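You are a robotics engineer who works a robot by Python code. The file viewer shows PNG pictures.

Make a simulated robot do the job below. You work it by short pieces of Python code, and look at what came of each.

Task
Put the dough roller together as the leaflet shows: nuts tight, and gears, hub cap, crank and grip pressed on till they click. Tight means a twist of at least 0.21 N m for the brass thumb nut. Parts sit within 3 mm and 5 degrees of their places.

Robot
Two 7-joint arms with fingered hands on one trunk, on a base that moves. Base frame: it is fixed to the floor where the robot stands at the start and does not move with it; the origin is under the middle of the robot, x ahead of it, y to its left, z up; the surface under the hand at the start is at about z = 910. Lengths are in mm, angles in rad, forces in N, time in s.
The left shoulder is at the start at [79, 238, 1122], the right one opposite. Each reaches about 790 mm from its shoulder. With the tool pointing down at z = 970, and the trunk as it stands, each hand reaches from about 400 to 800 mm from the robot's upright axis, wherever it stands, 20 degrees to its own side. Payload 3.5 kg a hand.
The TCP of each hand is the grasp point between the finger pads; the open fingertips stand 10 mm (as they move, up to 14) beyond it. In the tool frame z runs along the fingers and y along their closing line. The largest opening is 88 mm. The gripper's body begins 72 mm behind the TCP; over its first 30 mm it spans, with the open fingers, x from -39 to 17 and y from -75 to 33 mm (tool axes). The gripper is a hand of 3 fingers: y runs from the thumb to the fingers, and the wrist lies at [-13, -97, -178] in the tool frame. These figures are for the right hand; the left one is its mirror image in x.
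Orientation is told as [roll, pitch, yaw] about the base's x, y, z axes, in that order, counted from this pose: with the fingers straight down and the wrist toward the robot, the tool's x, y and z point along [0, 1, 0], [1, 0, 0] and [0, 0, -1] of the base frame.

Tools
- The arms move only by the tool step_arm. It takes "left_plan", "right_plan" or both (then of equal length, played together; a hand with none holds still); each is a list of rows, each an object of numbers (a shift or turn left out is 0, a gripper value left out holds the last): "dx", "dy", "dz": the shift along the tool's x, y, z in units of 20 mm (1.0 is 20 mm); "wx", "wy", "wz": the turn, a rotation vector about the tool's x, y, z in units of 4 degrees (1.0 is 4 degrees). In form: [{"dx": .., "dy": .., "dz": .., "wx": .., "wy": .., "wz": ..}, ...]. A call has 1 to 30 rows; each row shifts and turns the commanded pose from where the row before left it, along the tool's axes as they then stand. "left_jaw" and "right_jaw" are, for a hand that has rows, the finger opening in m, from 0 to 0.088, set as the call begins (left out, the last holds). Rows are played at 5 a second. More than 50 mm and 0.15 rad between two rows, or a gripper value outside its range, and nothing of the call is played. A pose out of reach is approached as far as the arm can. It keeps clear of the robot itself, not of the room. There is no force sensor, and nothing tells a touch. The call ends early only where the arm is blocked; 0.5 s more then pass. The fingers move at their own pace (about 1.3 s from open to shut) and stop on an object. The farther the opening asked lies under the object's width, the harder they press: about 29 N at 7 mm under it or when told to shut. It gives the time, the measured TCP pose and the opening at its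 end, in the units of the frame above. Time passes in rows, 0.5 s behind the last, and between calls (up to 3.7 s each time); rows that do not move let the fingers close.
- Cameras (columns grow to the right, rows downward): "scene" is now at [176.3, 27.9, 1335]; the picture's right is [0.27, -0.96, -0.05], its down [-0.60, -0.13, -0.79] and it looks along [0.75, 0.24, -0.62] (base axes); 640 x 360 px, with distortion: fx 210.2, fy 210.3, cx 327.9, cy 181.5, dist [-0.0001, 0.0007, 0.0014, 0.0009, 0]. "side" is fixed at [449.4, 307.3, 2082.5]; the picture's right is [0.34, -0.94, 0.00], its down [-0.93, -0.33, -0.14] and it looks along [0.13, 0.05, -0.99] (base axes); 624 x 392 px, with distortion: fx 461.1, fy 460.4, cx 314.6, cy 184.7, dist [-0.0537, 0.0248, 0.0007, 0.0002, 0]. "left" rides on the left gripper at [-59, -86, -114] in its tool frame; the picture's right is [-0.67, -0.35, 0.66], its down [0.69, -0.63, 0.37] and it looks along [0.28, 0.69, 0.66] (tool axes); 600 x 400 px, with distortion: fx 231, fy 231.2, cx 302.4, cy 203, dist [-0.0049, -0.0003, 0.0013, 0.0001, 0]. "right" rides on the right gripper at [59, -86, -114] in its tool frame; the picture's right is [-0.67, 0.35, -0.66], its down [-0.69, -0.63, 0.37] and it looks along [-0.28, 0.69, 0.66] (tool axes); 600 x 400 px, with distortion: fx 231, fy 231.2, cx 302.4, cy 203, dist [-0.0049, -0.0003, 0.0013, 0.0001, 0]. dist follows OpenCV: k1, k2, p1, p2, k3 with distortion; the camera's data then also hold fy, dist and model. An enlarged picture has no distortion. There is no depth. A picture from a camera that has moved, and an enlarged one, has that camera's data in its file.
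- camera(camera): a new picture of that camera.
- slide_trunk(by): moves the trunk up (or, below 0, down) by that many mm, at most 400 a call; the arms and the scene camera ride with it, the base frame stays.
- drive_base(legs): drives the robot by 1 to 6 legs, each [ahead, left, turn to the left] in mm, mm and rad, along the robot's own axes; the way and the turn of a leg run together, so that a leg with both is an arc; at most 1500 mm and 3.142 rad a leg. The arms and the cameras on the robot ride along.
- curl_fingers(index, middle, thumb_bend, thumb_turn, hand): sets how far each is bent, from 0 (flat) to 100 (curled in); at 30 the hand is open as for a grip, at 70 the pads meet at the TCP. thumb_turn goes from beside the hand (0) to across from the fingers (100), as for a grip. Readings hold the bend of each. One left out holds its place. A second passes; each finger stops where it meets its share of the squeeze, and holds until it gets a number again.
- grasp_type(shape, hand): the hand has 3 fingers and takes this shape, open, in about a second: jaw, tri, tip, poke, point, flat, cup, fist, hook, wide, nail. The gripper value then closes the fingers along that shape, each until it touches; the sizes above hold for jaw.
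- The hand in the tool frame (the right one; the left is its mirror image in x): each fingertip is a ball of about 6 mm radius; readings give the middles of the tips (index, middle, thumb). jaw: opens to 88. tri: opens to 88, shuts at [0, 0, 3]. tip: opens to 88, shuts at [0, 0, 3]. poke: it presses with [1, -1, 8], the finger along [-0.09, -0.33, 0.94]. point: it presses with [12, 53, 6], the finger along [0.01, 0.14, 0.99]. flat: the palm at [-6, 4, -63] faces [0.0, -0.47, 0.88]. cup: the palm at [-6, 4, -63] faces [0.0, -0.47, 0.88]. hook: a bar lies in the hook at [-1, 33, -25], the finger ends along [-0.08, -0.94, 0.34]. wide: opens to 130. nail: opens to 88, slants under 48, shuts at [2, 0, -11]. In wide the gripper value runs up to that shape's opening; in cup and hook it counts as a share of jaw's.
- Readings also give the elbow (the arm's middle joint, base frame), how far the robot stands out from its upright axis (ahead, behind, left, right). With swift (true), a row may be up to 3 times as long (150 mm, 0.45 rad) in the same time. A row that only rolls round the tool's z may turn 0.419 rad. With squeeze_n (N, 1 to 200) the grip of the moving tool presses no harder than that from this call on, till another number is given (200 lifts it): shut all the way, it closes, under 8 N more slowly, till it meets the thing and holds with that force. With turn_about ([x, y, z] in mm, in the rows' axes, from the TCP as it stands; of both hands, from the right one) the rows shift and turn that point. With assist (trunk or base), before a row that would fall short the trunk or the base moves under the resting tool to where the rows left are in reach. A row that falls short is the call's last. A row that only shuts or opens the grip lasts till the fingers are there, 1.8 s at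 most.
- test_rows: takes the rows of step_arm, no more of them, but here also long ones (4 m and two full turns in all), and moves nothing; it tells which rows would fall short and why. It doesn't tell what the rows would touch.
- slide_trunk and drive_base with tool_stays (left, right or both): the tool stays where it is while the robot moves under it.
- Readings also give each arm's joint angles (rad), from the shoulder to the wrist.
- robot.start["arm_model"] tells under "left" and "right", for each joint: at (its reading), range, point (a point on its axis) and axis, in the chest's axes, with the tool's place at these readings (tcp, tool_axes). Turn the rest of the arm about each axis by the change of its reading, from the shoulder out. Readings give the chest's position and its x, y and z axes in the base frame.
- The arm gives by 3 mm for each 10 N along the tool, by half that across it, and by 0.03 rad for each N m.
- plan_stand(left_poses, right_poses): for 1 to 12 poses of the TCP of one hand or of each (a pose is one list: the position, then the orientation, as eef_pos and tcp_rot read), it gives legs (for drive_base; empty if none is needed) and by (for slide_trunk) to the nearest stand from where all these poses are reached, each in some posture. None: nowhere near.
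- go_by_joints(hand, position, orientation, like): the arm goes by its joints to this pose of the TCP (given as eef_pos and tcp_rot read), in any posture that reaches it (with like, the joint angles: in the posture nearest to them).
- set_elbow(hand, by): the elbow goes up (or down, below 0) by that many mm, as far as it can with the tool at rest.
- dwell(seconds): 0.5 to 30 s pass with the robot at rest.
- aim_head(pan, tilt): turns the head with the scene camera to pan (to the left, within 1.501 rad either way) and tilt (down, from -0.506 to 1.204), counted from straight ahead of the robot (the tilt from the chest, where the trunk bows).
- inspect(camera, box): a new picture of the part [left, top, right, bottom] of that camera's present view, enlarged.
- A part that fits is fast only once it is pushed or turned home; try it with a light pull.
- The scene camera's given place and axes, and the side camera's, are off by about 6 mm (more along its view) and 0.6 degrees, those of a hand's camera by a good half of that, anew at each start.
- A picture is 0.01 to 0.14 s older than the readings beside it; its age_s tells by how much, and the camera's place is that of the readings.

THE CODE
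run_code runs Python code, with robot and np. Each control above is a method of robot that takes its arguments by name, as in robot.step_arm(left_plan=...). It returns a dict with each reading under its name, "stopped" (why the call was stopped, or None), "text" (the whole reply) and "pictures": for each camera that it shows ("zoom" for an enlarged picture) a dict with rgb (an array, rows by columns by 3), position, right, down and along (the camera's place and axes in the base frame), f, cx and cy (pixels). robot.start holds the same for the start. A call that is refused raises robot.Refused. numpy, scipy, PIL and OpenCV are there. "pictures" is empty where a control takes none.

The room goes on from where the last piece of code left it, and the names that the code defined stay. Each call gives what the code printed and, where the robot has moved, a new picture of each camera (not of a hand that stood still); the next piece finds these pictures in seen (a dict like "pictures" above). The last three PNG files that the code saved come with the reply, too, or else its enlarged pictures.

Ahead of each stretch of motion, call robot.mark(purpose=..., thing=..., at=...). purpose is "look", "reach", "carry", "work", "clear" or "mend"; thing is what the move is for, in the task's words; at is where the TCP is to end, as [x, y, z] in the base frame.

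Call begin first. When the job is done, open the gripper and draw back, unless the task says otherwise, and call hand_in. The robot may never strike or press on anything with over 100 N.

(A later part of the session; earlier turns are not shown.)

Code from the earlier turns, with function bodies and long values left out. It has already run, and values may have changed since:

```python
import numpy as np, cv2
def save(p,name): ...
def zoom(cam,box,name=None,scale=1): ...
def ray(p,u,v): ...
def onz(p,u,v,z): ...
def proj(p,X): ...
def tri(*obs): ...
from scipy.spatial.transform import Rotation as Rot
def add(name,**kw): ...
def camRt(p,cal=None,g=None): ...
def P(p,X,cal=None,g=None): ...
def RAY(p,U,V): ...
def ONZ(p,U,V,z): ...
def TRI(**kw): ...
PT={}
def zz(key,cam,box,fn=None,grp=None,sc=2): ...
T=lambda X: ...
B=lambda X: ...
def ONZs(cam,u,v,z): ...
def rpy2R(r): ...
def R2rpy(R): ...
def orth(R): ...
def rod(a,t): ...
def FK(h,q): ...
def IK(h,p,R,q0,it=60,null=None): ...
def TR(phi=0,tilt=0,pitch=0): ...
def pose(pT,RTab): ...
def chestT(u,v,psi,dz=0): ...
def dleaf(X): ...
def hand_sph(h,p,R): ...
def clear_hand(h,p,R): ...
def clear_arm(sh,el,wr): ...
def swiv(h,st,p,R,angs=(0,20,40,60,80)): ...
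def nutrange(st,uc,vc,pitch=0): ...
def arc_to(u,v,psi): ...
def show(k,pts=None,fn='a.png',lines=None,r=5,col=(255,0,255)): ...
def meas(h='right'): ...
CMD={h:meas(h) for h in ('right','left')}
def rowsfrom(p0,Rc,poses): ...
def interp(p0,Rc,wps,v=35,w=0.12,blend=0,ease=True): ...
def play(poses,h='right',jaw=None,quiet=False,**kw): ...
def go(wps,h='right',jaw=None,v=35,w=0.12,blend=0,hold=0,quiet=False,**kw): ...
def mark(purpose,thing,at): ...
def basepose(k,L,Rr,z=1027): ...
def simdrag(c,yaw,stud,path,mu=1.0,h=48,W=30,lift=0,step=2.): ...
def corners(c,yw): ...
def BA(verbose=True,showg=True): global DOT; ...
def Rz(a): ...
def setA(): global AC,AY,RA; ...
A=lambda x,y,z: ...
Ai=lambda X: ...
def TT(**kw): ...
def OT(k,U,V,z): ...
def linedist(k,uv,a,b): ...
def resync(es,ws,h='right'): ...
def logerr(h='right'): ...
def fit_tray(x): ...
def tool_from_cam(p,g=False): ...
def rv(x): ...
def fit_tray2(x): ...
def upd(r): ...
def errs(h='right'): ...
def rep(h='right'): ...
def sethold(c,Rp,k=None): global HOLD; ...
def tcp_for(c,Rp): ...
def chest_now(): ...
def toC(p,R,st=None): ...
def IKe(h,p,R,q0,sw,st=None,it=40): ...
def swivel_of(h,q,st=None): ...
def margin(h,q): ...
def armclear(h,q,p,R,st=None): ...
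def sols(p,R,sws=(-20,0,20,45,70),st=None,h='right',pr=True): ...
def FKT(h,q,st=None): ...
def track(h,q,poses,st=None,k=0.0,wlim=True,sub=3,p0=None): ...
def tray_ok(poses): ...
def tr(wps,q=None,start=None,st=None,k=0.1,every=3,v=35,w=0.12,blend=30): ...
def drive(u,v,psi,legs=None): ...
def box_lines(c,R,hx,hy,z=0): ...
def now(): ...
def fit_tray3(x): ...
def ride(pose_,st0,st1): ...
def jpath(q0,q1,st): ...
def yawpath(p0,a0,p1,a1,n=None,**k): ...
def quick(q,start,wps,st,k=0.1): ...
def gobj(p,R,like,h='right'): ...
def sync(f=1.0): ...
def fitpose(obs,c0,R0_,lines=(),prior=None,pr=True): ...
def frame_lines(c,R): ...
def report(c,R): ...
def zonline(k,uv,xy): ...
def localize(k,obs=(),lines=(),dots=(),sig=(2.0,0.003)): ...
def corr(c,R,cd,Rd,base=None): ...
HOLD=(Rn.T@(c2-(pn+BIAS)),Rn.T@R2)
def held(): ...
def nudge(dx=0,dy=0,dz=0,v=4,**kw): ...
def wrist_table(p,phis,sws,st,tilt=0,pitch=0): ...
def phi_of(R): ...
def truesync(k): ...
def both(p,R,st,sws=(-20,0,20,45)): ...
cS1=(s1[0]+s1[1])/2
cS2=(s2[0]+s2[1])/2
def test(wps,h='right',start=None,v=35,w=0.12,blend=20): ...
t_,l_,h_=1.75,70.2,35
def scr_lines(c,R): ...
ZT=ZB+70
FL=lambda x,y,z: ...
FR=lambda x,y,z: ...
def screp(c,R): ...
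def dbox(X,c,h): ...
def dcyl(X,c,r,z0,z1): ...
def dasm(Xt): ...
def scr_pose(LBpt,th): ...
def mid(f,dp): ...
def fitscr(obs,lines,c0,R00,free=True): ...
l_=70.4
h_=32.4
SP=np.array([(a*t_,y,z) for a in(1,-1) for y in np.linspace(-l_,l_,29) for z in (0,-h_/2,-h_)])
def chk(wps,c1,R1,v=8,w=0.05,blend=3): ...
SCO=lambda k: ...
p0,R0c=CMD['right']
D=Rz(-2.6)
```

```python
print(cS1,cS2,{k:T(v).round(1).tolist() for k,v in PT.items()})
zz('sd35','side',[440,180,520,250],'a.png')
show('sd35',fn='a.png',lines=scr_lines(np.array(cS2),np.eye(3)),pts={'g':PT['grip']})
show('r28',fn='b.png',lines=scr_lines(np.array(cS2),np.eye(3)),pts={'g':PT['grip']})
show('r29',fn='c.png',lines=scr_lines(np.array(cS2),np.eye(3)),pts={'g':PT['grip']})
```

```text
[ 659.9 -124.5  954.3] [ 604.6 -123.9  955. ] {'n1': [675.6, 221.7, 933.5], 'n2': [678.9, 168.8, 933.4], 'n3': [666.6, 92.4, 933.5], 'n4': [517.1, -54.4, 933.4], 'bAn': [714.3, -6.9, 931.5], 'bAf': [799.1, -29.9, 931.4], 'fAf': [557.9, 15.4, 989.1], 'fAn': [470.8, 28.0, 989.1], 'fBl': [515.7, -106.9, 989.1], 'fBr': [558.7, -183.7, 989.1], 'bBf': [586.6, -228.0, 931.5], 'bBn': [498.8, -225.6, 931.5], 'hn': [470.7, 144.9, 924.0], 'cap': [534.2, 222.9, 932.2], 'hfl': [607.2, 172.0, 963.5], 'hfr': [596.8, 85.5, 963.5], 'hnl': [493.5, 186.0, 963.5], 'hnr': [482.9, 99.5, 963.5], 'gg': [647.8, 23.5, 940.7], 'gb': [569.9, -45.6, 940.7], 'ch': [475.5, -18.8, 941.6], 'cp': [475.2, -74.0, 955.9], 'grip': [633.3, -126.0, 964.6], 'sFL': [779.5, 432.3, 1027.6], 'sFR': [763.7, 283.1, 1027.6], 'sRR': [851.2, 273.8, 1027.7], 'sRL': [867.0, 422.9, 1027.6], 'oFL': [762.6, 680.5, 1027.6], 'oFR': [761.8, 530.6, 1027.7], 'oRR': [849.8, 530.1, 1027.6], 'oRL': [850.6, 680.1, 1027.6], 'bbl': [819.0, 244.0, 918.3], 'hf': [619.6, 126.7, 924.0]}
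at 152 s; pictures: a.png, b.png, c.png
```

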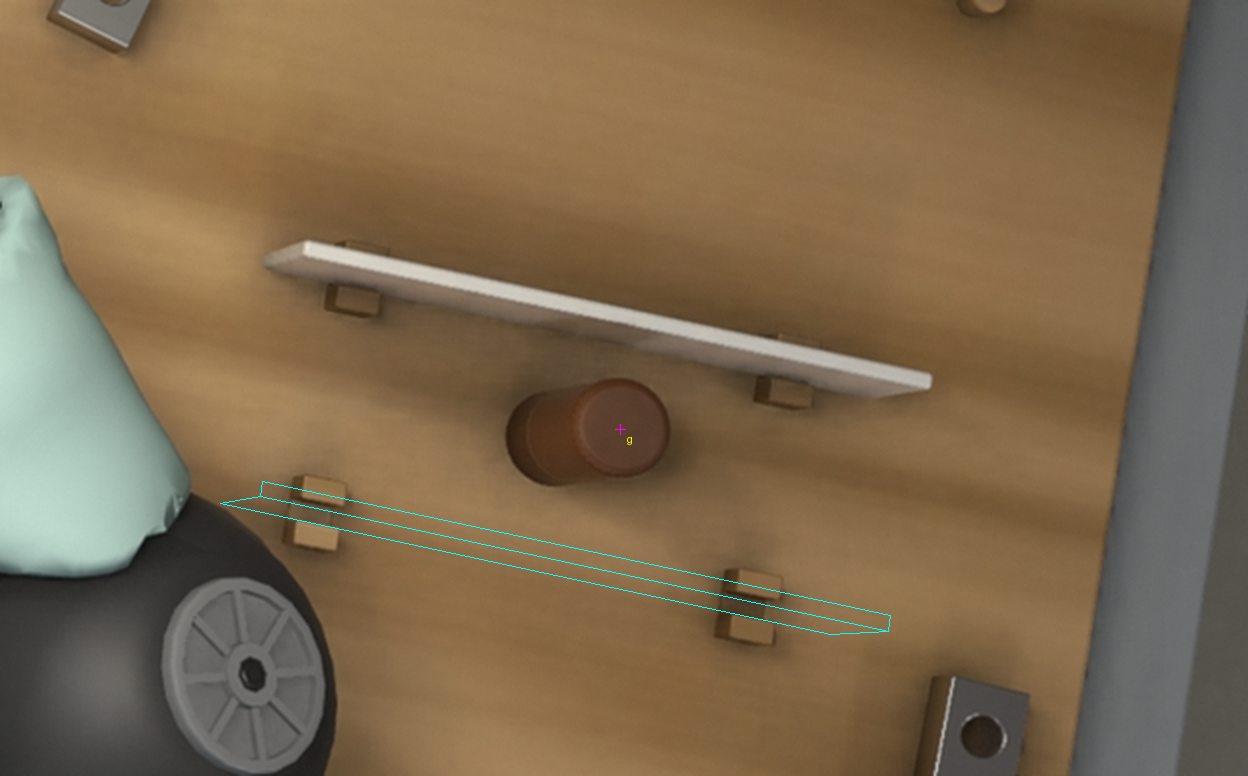

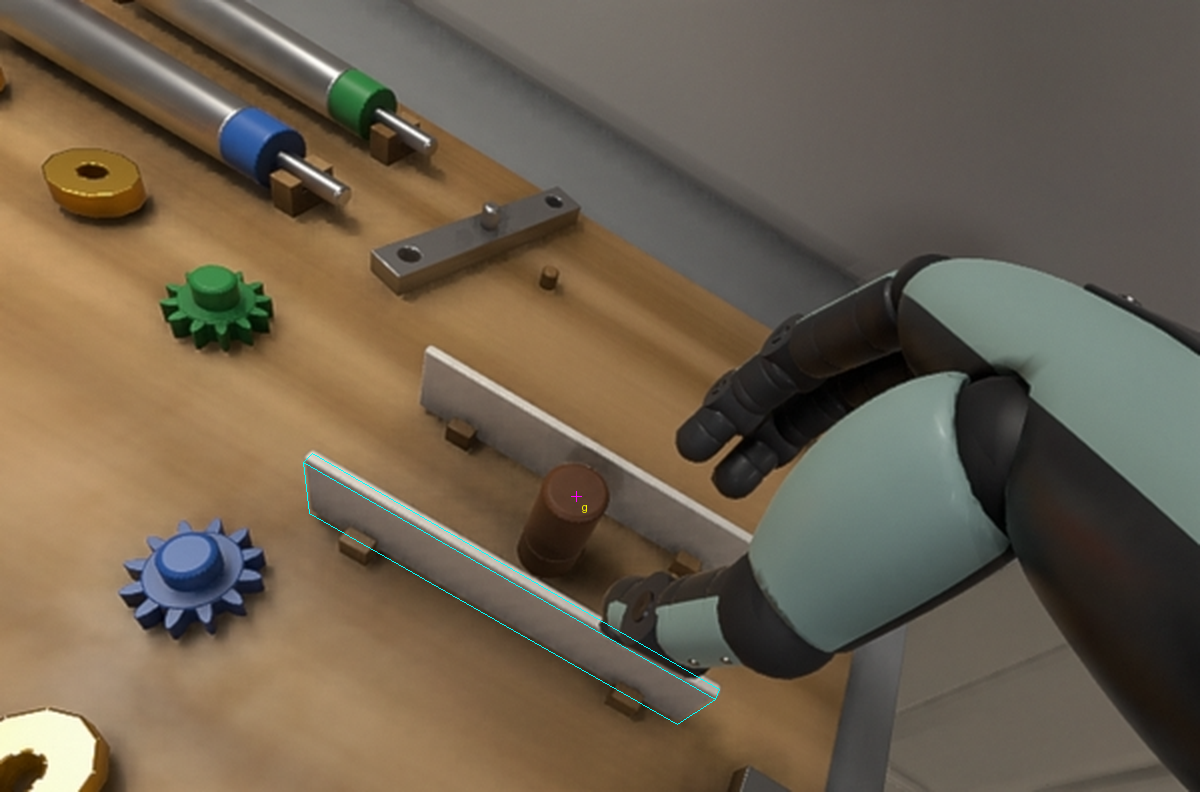

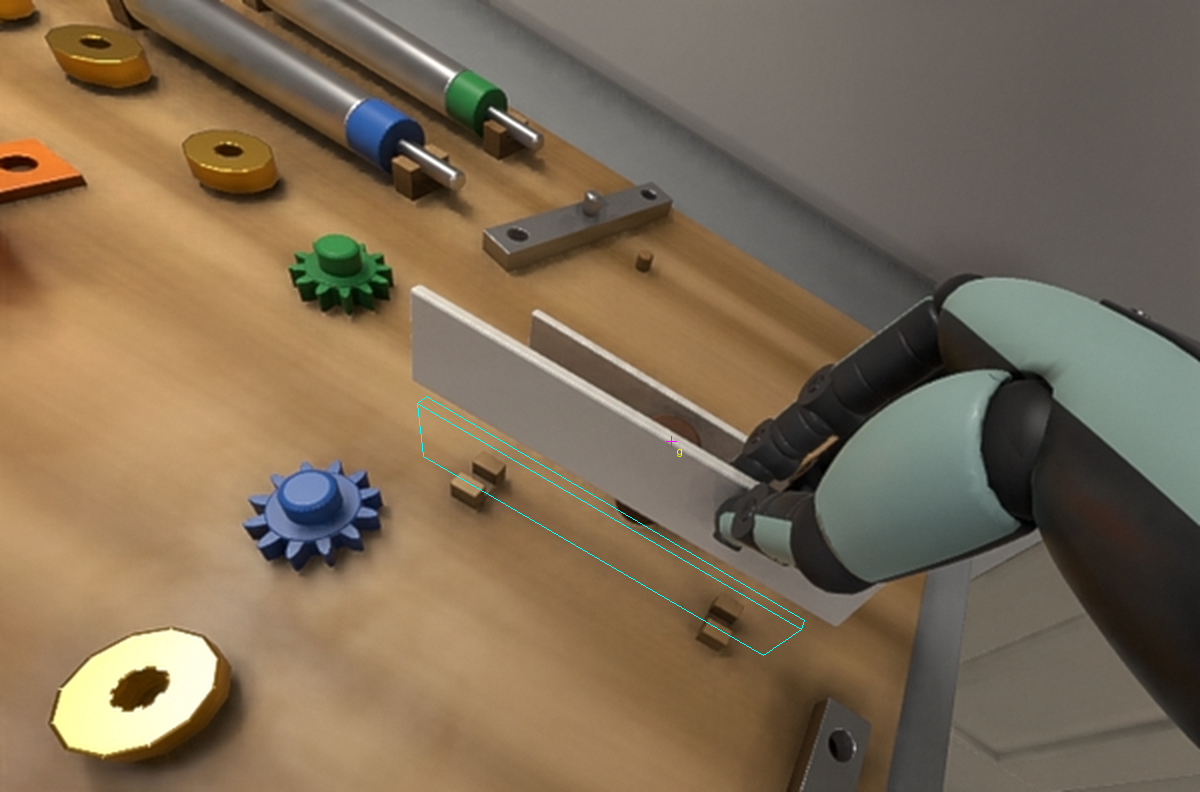

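```python
for off in (-26,-30,-34):
  for tau in (28,32,36,40):
    s=f'off {off} tau {tau}: '
    for lean in (-3,-6):
        R=RA@rv([0,lean,0])@TR(0,tau)
        for z in (1045,1024,995):
            p=A(-33+1.5,off,z); X,r=hand_sph('right',p,R); f2,s2=dasm(X)
            s+=f" z{z} leaf {clear_hand('right',p,R):.0f} asm {(np.minimum(f2,s2)-r).min():.0f}({np.argmin(np.minimum(f2,s2)-r)}) |"
        s+='|'
    print(s)
```

```text
off -26 tau 28:  z1045 leaf -1 asm 39(9) | z1024 leaf 5 asm 28(9) | z995 leaf 20 asm 7(5) || z1045 leaf -8 asm 38(9) | z1024 leaf 2 asm 28(9) | z995 leaf 16 asm 6(5) ||
off -26 tau 32:  z1045 leaf 2 asm 37(9) | z1024 leaf 8 asm 27(9) | z995 leaf 21 asm 3(5) || z1045 leaf -3 asm 37(9) | z1024 leaf 5 asm 26(9) | z995 leaf 18 asm 2(5) ||
off -26 tau 36:  z1045 leaf 9 asm 36(9) | z1024 leaf 14 asm 25(9) | z995 leaf 25 asm -0(5) || z1045 leaf 5 asm 35(9) | z1024 leaf 11 asm 25(9) | z995 leaf 22 asm -1(5) ||
off -26 tau 40:  z1045 leaf 16 asm 35(9) | z1024 leaf 21 asm 24(9) | z995 leaf 30 asm -3(5) || z1045 leaf 14 asm 34(9) | z1024 leaf 18 asm 24(9) | z995 leaf 28 asm -4(5) ||
off -30 tau 28:  z1045 leaf 0 asm 36(9) | z1024 leaf 6 asm 24(9) | z995 leaf 20 asm 7(5) || z1045 leaf -6 asm 35(9) | z1024 leaf 3 asm 24(9) | z995 leaf 17 asm 6(5) ||
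off -30 tau 32:  z1045 leaf 5 asm 35(9) | z1024 leaf 10 asm 23(9) | z995 leaf 22 asm 3(5) || z1045 leaf 0 asm 34(9) | z1024 leaf 7 asm 23(9) | z995 leaf 19 asm 3(5) ||
off -30 tau 36:  z1045 leaf 12 asm 33(9) | z1024 leaf 16 asm 22(9) | z995 leaf 27 asm 1(5) || z1045 leaf 9 asm 33(9) | z1024 leaf 14 asm 22(9) | z995 leaf 24 asm 0(5) ||
off -30 tau 40:  z1045 leaf 20 asm 32(9) | z1024 leaf 24 asm 20(9) | z995 leaf 33 asm -1(5) || z1045 leaf 18 asm 31(9) | z1024 leaf 22 asm 20(9) | z995 leaf 30 asm -2(5) ||
off -34 tau 28:  z1045 leaf 2 asm 33(9) | z1024 leaf 7 asm 21(9) | z995 leaf 20 asm 7(5) || z1045 leaf -4 asm 33(9) | z1024 leaf 4 asm 21(9) | z995 leaf 17 asm 6(5) ||
off -34 tau 32:  z1045 leaf 8 asm 32(9) | z1024 leaf 12 asm 20(9) | z995 leaf 24 asm 4(5) || z1045 leaf 4 asm 31(9) | z1024 leaf 9 asm 19(9) | z995 leaf 20 asm 4(5) ||
off -34 tau 36:  z1045 leaf 15 asm 31(9) | z1024 leaf 19 asm 18(9) | z995 leaf 29 asm 2(5) || z1045 leaf 12 asm 30(9) | z1024 leaf 17 asm 18(9) | z995 leaf 26 asm 2(5) ||
off -34 tau 40:  z1045 leaf 24 asm 29(9) | z1024 leaf 27 asm 17(9) | z995 leaf 35 asm 1(5) || z1045 leaf 22 asm 29(9) | z1024 leaf 25 asm 17(9) | z995 leaf 33 asm 0(5) ||
at 152 s; pictures: none, as the robot has not moved
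```

```python
RS2=TR(0,36); pg=np.array([659.9,-154.5,943.0]); 
p0,R0c=CMD['right']
w1=[(p0+[0,-12,52],R0c),(np.array([828,200,1062.]),TR(-3,36)),(np.array([770,-60,1020.]),RS2),(pg+[0,-14,38],RS2)]
test(w1); q=tr(w1)
w2=[(pg,RS2)]; q=tr(w2,q=q,start=w1[-1])
Rh=RA@rv([0,-5,0])@TR(0,36)
w3=[(pg+[0,0,42],RS2),(np.array([760,-130,1000.]),RS2),(np.array([795,20,1010.]),TR(-4,36)),(A(-8,-215,1042),Rh),(A(-8,-45,1042),Rh),(A(-31,-30,1028),Rh)]
q=tr(w3,q=q,start=w2[-1])
```

```text
18 rows: every row is in reach | hand clr 44
    k 0.0 e0.00 st0.21 c44 [-0.2, 1.4, 0.5, 1.6, 2.3, -1.2, 0.5]
    k 0.1 e0.00 st0.20 c44 [-0.1, 1.3, 0.5, 1.6, 2.2, -1.3, 0.5]
    k 0.3 e0.00 st0.18 c44 [-0.0, 1.3, 0.5, 1.6, 2.2, -1.4, 0.6]
   0 [ 845.  313. 1011.] [1.34, 0.62, -0.76, 1.33, 0.98, -1.2, 1.73] e 0.0 sw -27 elb [ 544.   -4. 1058.] clr 44
   3 [ 834.  239. 1056.] [1.33, 0.82, -0.65, 1.42, 1.33, -1.32, 1.58] e 0.0 sw -27 elb [ 537.  -61. 1082.] clr 51
   6 [ 814.  138. 1052.] [1.17, 1.05, -0.52, 1.52, 1.59, -1.31, 1.39] e 0.0 sw -25 elb [ 501. -135. 1082.] clr 69
   9 [ 792.   37. 1036.] [0.92, 1.25, -0.36, 1.55, 1.79, -1.23, 1.13] e 0.0 sw -22 elb [ 448. -196. 1081.] clr 81
   12 [ 765.  -60. 1019.] [0.63, 1.38, -0.14, 1.49, 2.03, -1.21, 0.82] e 0.0 sw -18 elb [ 396. -234. 1083.] clr 83
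   15 [ 696. -133.  994.] [0.08, 1.43, 0.29, 1.58, 2.19, -1.18, 0.62] e 0.0 sw -14 elb [ 317. -267. 1079.] clr 92
   17 [ 660. -168.  981.] [-0.11, 1.33, 0.51, 1.6, 2.22, -1.28, 0.56] e 0.0 sw -18 elb [ 282. -271. 1059.] clr 80
   maxerr 0.0 maxstep 0.2 minclr 44
   0 [ 660. -162.  962.] [-0.09, 1.29, 0.48, 1.62, 2.16, -1.26, 0.56] e 0.0 sw -19 elb [ 281. -268. 1044.] clr 64
   1 [ 660. -154.  943.] [-0.08, 1.24, 0.45, 1.64, 2.11, -1.24, 0.55] e 0.0 sw -20 elb [ 280. -264. 1030.] clr 49
   maxerr 0.0 maxstep 0.05 minclr 49
   0 [ 660. -154.  960.] [-0.08, 1.27, 0.48, 1.64, 2.13, -1.27, 0.59] e 0.0 sw -21 elb [ 282. -266. 1038.] clr 59
   3 [ 736. -135.  996.] [0.37, 1.35, 0.14, 1.41, 2.13, -1.32, 0.63] e 0.0 sw -23 elb [ 361. -248. 1061.] clr 61
   6 [ 778.  -52. 1005.] [0.65, 1.28, -0.1, 1.48, 1.9, -1.26, 0.89] e 0.0 sw -24 elb [ 408. -222. 1058.] clr 58
   9 [ 793.   49. 1018.] [0.86, 1.18, -0.31, 1.62, 1.63, -1.23, 1.25] e 0.0 sw -25 elb [ 448. -191. 1057.] clr 57
   12 [ 787.  150. 1041.] [1.04, 1.05, -0.47, 1.75, 1.37, -1.32, 1.61] e 0.0 sw -26 elb [ 487. -148. 1058.] clr 58
   15 [ 797.  253. 1042.] [1.23, 0.81, -0.61, 1.63, 1.21, -1.41, 1.77] e 0.0 sw -29 elb [ 529.  -69. 1057.] clr 57
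   18 [ 781.  326. 1028.] [1.3, 0.63, -0.69, 1.58, 1.09, -1.46, 1.9] e 0.0 sw -30 elb [ 540.  -15. 1050.] clr 14
   maxerr 0.0 maxstep 0.21 minclr 14
at 152 s; pictures: scene, side
```

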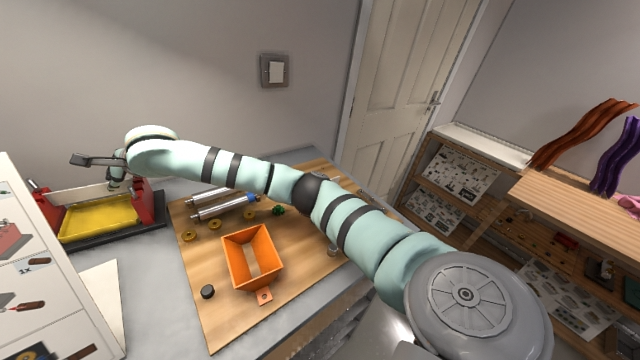

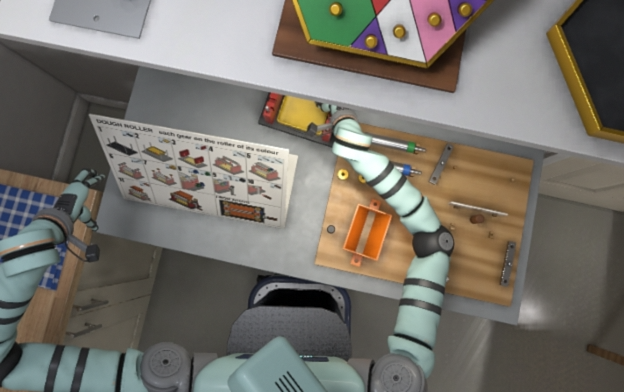

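```python
w1=[(p0+[0,-8,58],R0c),(np.array([828,200,1062.]),TR(-3,36)),(np.array([770,-60,1020.]),RS2),(pg+[0,-14,38],RS2)]
mark('reach','scraper',pg)
go(w1,blend=15,jaw=20)
zz('r46','right',[60,60,420,360],'a.png')
show('r46',fn='a.png',lines=scr_lines(np.array(cS1),np.eye(3)),pts={k:PT[k] for k in ['grip','gg','gb','bAn','bAf','n3','n4','bBf']})
zz('sd36','side',[255,85,345,145],'b.png')
```

```text
t=156.7 right cmd [ 659.9 -168.5  981. ] err [ 1.3  6.1 -0.5] [-0.09, -0.16, 0.05] eeferr [ 0.1  5.  -0.6] w 18.9 elb [ 279. -272. 1070.] q [-0.15, 1.37, 0.5, 1.62, 2.24, -1.22, 0.55]
at 157 s; pictures: scene, right, side, a.png, b.png
```

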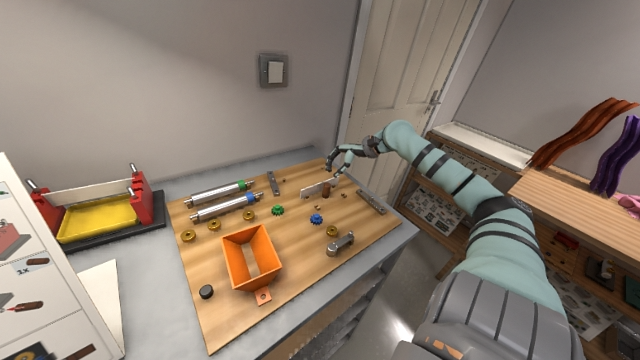

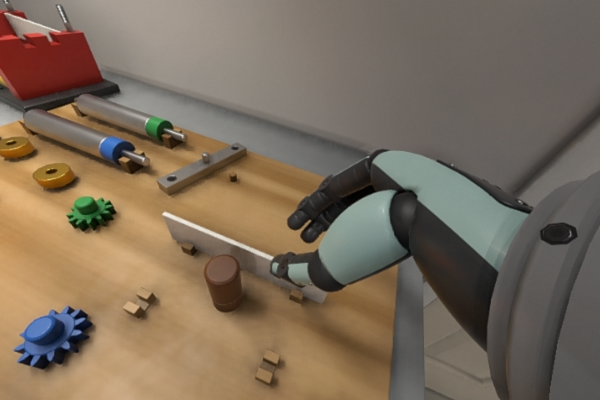

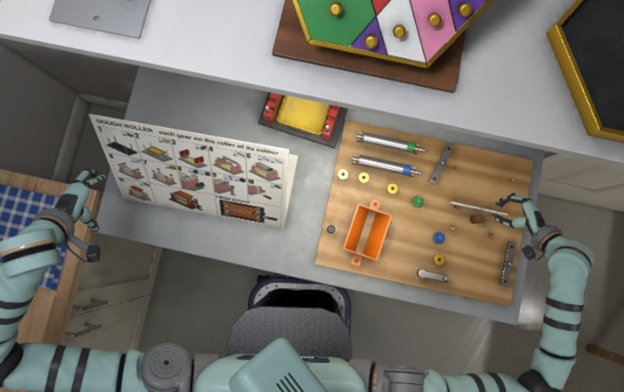

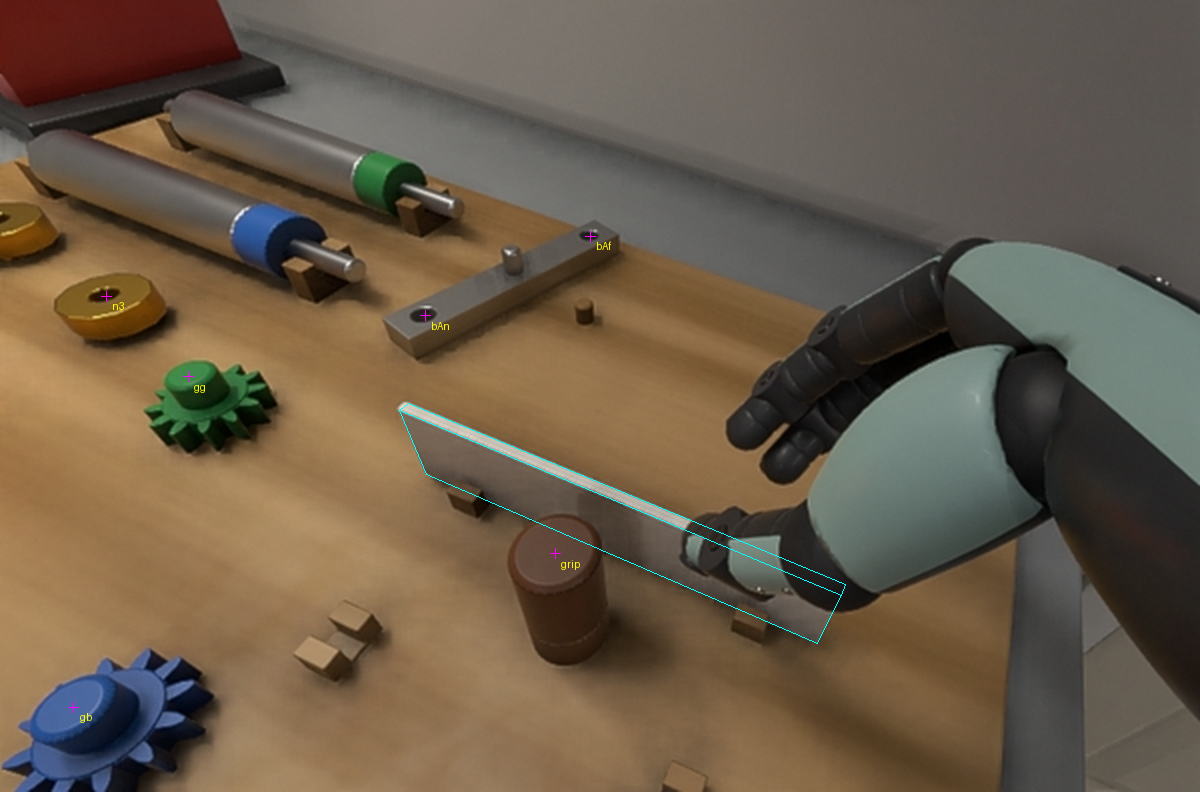

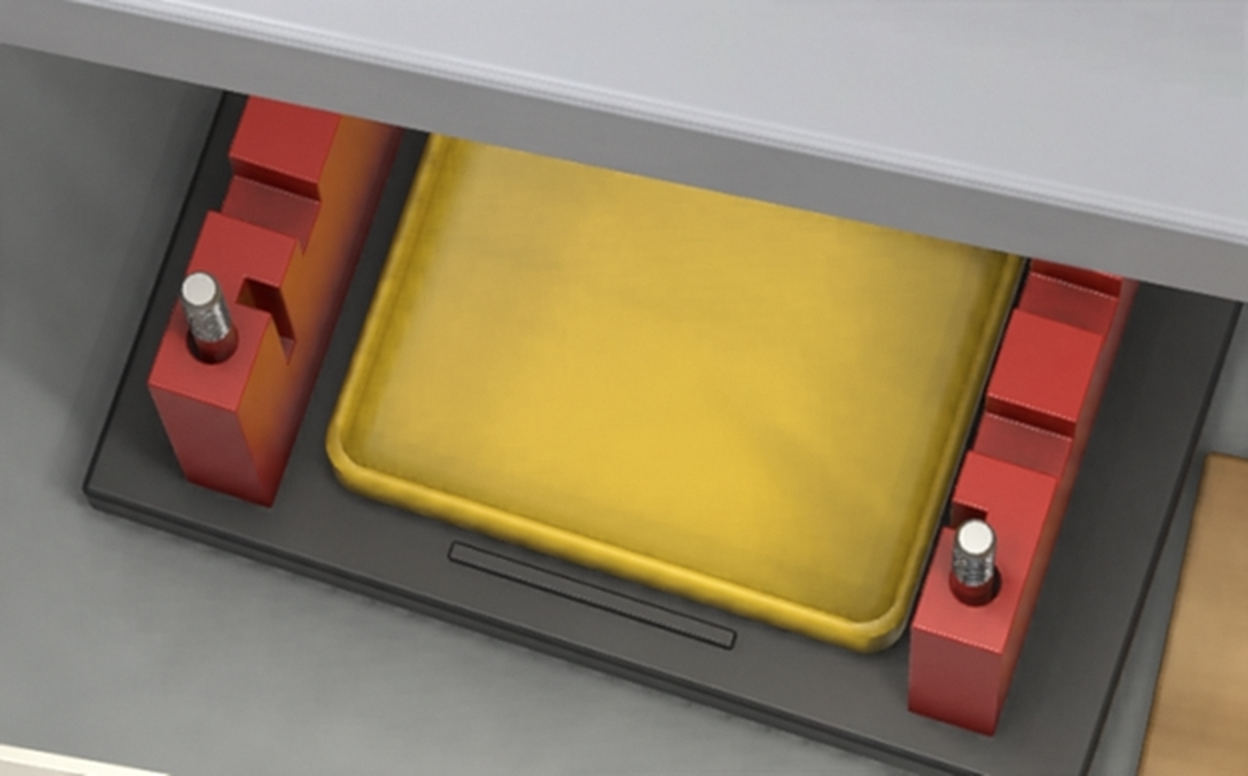

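```python
zz('r47','right',[10,80,210,190]); zz('sd37','side',[345,120,435,186]); zz('sc26','scene',[178,165,278,235]); zz('sc27','scene',[15,130,165,230])
e=np.array([1.3,5.8,-0.5])
go([(pg-e,RS2)],v=14)
go([CMD['right']],jaw=0,hold=1)
mark('carry','scraper',A(-31,-30,1028))
go([(pg-e+[0,0,44],RS2)],v=15)
zz('r48','right',[100,130,400,380],'a.png'); zz('sd38','side',[440,180,540,250],'b.png'); zz('sc28','scene',[285,135,385,205],'c.png')
```

```text
t=157.7 right cmd [ 658.6 -160.3  943.5] err [ 1.9  1.9 -1.3] [-0.08, -0.14, 0.02] eeferr [0.8 3.2 0.2] w 18.9 elb [ 274. -273. 1050.] q [-0.13, 1.31, 0.44, 1.64, 2.17, -1.16, 0.5] 
t=159.3 right cmd [ 658.6 -160.3  943.5] err [ 1.9  2.1 -1.2] [-0.1, -0.13, -0.02] eeferr [0.8 3.4 0.4] w 0.0 elb [ 278. -272. 1049.] q [-0.14, 1.31, 0.44, 1.64, 2.16, -1.16, 0.5] 
t=160.5 right cmd [ 658.6 -160.3  987.5] err [ 1.1  1.6 -0.4] [-0.09, -0.12, 0.04] eeferr [-1.9  2.4  0.8] w 0.0 elb [ 275. -278. 1075.] q [-0.18, 1.38, 0.53, 1.65, 2.24, -1.22, 0.57]
at 160 s; pictures: scene, right, side, a.png, b.png, c.png
```

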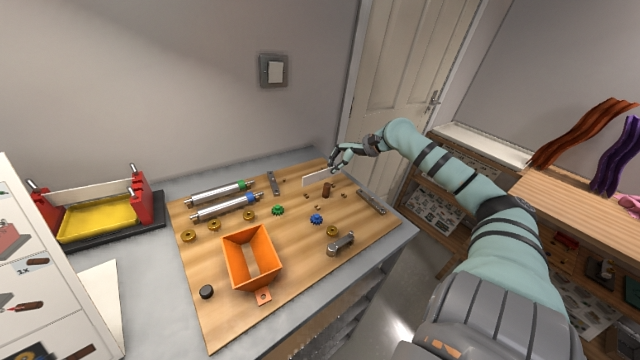

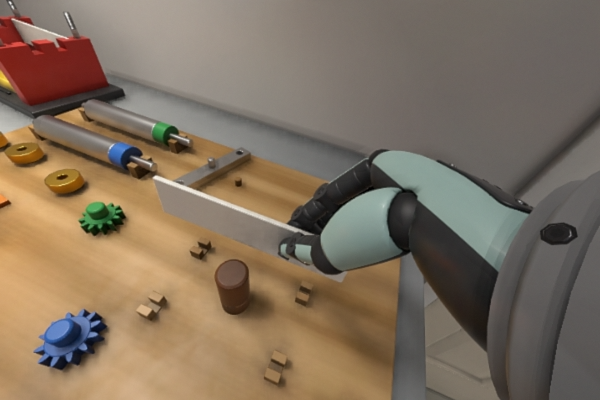

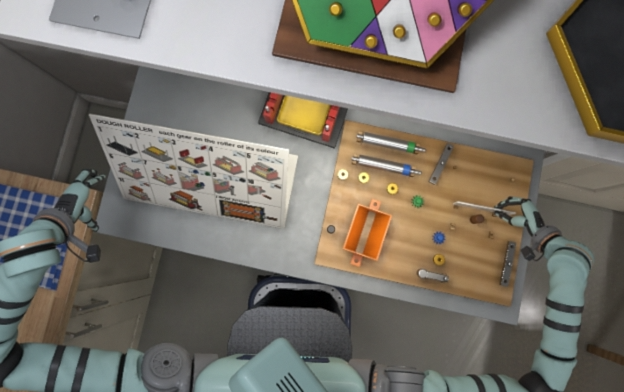

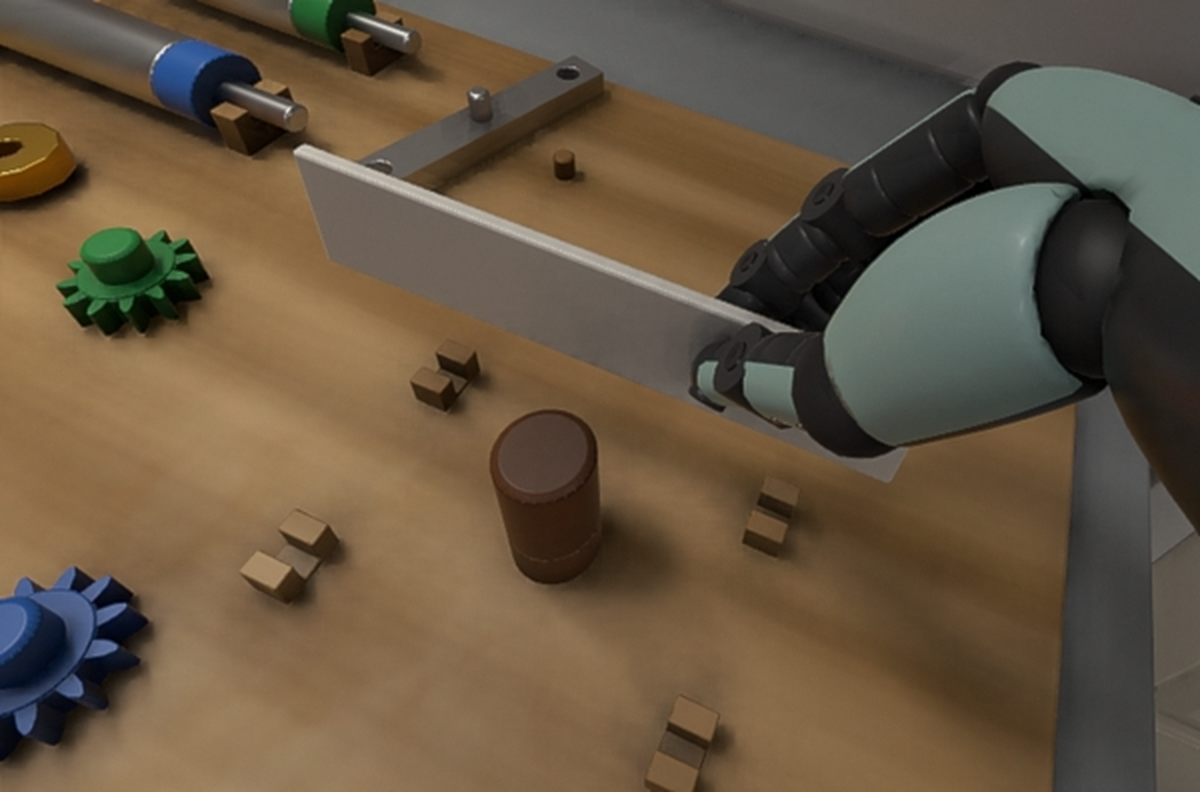

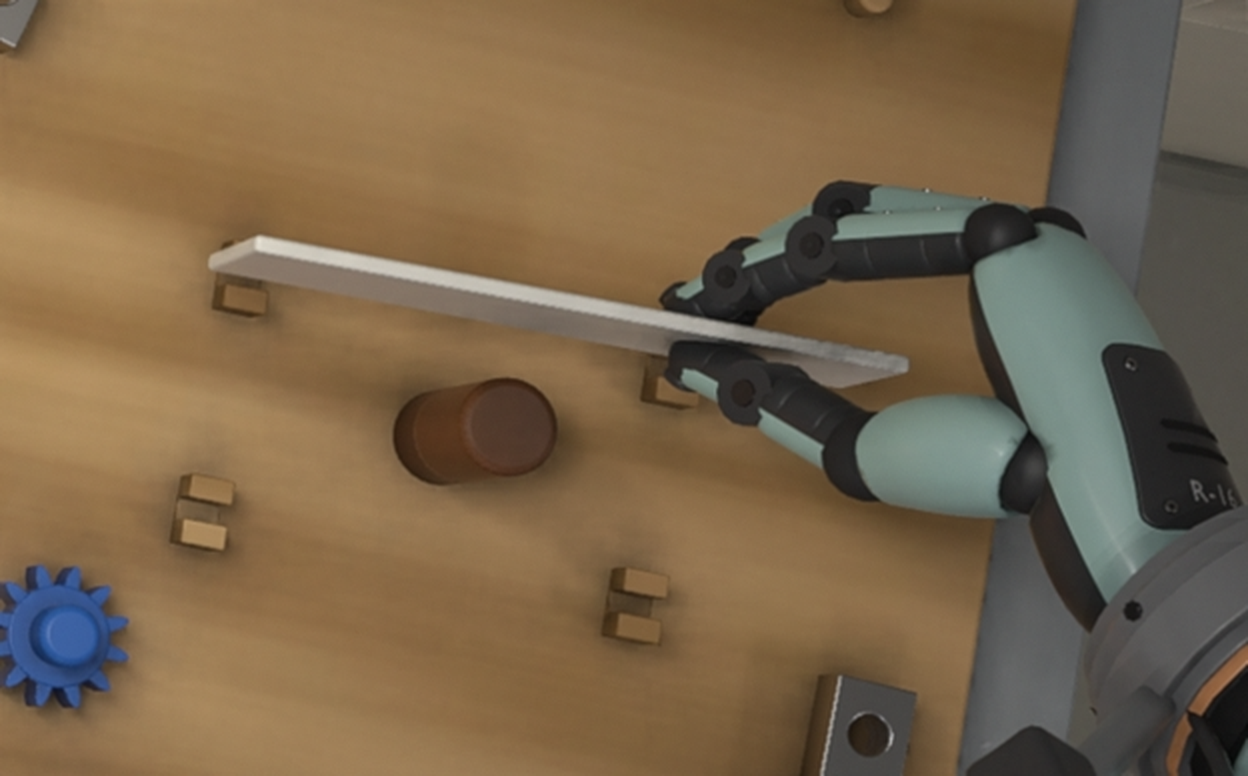

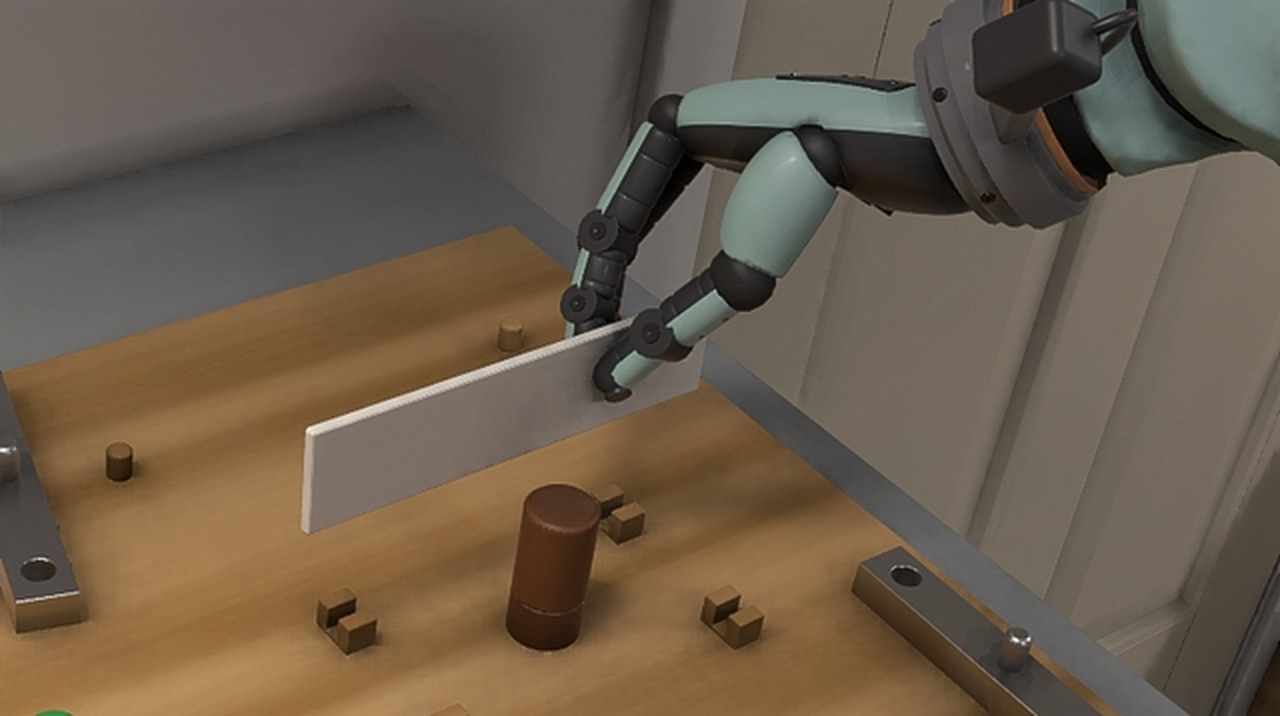

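```python
localize('r48',obs=[('r48',(567,72),T(PT['bAf'])),('r48',(545,453),T(PT['grip'])),('r48',(112,244),T(PT['gg']))])
localize('sc28',obs=[('sc28',(38,568),T(PT['bAn'])),('sc28',(561,506),T(PT['grip'])),('sc28',(906,575),T(PT['bBf']))])
c1,R1=fitpose([('r48',(295,152),(-t_,l_,0)),('r48',(304,144),(t_,l_,0)),('r48',(329,259),(-t_,l_,-h_)),('r48',(889,483),(-t_,-l_,-h_)),('sd38',(258,236),(t_,l_,0)),('sd38',(255,251),(-t_,l_,0)),('sd38',(909,358),(t_,-l_,0)),('sd38',(906,373),(-t_,-l_,0)),('sd38',(209,269),(-t_,l_,-h_)),('sc28',(314,435),(-t_,l_,0)),('sc28',(309,534),(-t_,l_,-h_)),('sc28',(698,388),(-t_,-l_,-h_))],np.array(cS1)+[0,0,44],np.eye(3),
 lines=[('r48',(700,293),(t_,l_,0),(t_,-l_,0))])
sethold(c1,R1,'r48'); print(HOLD[0], tool_from_cam('r48',True)[0]-CMD['right'][0])
cd,Rd=scr_pose((-32.0,69.6,ZT+7),1.5); 
pf,Rf=tcp_for(cd,Rd); print(Ai(pf),np.degrees(Rot.from_matrix(RA.T@Rf@TR(0,36).T).as_rotvec()),clear_hand('right',pf,Rf))
eA=np.array([0.5,1.0,0.5])
w3=[(np.array([760,-130,1000.]),RS2),(np.array([795,20,1012.]),TR(-4,36)),(A(-6,-215,1044),Rf),(A(-6,-50,1044),Rf),(A(-18,-36,1040),Rf),(pf-eA,Rf)]
test(w3,blend=15)
p0,R0c=tool_from_cam('r48',True)
for p,R in interp(*CMD['right'],w3,blend=15):
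    c=p+R@HOLD[0];Rs=R@HOLD[1]; fr,st=dasm(c+SP@Rs.T); X,r=hand_sph('right',p,R); f2,s2=dasm(X)
    print(p.round(0),'scr',fr.min().round(1),st.min().round(1),'minz',(c+SP@Rs.T)[:,2].min().round(0),'hand',(np.minimum(f2,s2)-r).min().round(0),round(clear_hand('right',p,R)))
```

```text
loc [-2.2  0.4  1.3] [-0.03, 0.13, -0.06] res [ 3.  1. -0. -1. -1.  0.]
loc [-0.5 -0.  -0.2] [0.02, -0.01, 0.02] res [-1. -0.  1.  1. -1. -1.]
fit [ 658.1 -125.2 1000.5] [0.49, 2.96, 1.23] sd [0.09, 0.09, 0.14, 0.12, 0.27, 0.07] res [-2.  1.  2.  1.  0.  2. -4. -3.  1. -2.  2. -1. -0.  1.  1.  2.  1.  2. -1. -1. -1.  1. -2. -1.  1.]
[34.1  0.8  9.6] [-1.3  1.9  0.8]
[ -32.9  -33.6 1027.7] [-2.1 -3.  -1.2] 11.313222105650738
18 rows: every row is in reach | hand clr 12
    k 0.0 e0.00 st0.25 c12 [1.4, 0.7, -0.8, 1.6, 1.2, -1.4, 2.0]
    k 0.1 e0.00 st0.24 c12 [1.4, 0.7, -0.8, 1.6, 1.2, -1.5, 2.0]
    k 0.3 e0.00 st0.23 c12 [1.3, 0.6, -0.7, 1.6, 1.2, -1.5, 1.9]
[ 675. -155.  990.] scr 335.3 342.0 minz 969.0 hand 435.0 207
[ 708. -146.  994.] scr 319.6 325.4 minz 973.0 hand 422.0 174
[ 741. -136.  998.] scr 306.1 311.6 minz 977.0 hand 409.0 141
[ 763. -116. 1001.] scr 283.8 290.7 minz 980.0 hand 387.0 119
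[ 771.  -82. 1004.] scr 249.4 257.2 minz 983.0 hand 354.0 111
[ 779.  -48. 1007.] scr 215.0 224.0 minz 986.0 hand 320.0 104
[ 787.  -15. 1009.] scr 180.6 189.8 minz 988.0 hand 287.0 96
[ 794.   19. 1013.] scr 146.3 155.4 minz 992.0 hand 253.0 90
[ 793.   52. 1021.] scr 113.3 123.9 minz 1000.0 hand 220.0 91
[ 790.   86. 1030.] scr 81.2 94.5 minz 1008.0 hand 189.0 94
[ 788.  119. 1038.] scr 51.2 65.4 minz 1016.0 hand 158.0 97
[ 788.  153. 1044.] scr 27.3 40.0 minz 1021.0 hand 126.0 97
[ 792.  187. 1044.] scr 23.4 33.2 minz 1021.0 hand 92.0 94
[ 795.  222. 1044.] scr 24.3 33.1 minz 1021.0 hand 60.0 90
[ 799.  256. 1044.] scr 25.2 33.1 minz 1021.0 hand 33.0 77
[ 803.  291. 1044.] scr 26.0 33.0 minz 1021.0 hand 21.0 48
[ 791.  318. 1037.] scr 16.3 18.7 minz 1014.0 hand 22.0 20
[ 779.  322. 1027.] scr 6.5 6.2 minz 1004.0 hand 21.0 12
at 160 s; pictures: scene, side
```

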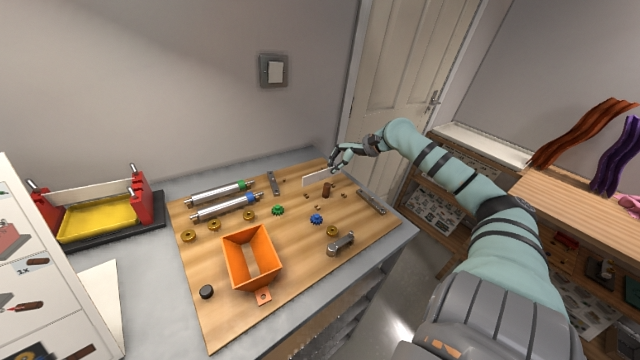

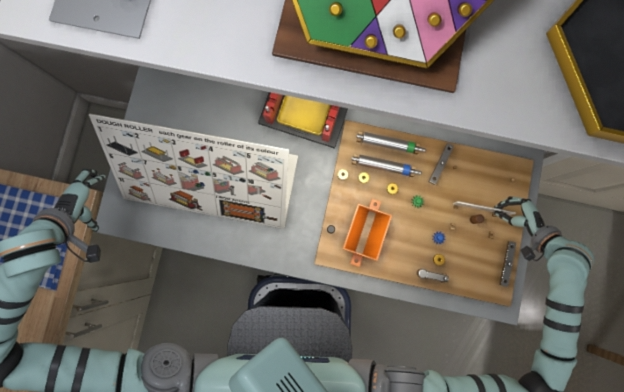

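```python
def gos(segs,h='right',jaw=None,hold=0,quiet=False,**kw):
    st=CMD[h]; poses=[]
    for wps,v,w,bl in segs:
        ps=interp(*st,wps,v=v,w=w,blend=bl); poses+=ps; st=ps[-1]
    return play(poses+[poses[-1]]*hold,h,jaw,quiet,**kw)
gos([(w3[:4],35,0.12,15),(w3[4:],12,0.1,6)])
zz('r49','right',[80,110,400,380],'a.png'); zz('sd39','side',[255,85,345,145],'b.png'); zz('sc29','scene',[15,130,165,230],'c.png')
```

```text
t=165.7 right cmd [ 778.6  322.1 1027.2] err [1.7 2.6 0.9] [-0.13, -0.22, 0.19] eeferr [-0.   1.8  0.6] w 0.0 elb [ 546.  -21. 1075.] q [1.37, 0.69, -0.79, 1.58, 1.18, -1.48, 1.97]
at 166 s; pictures: scene, right, side, a.png, b.png, c.png
```

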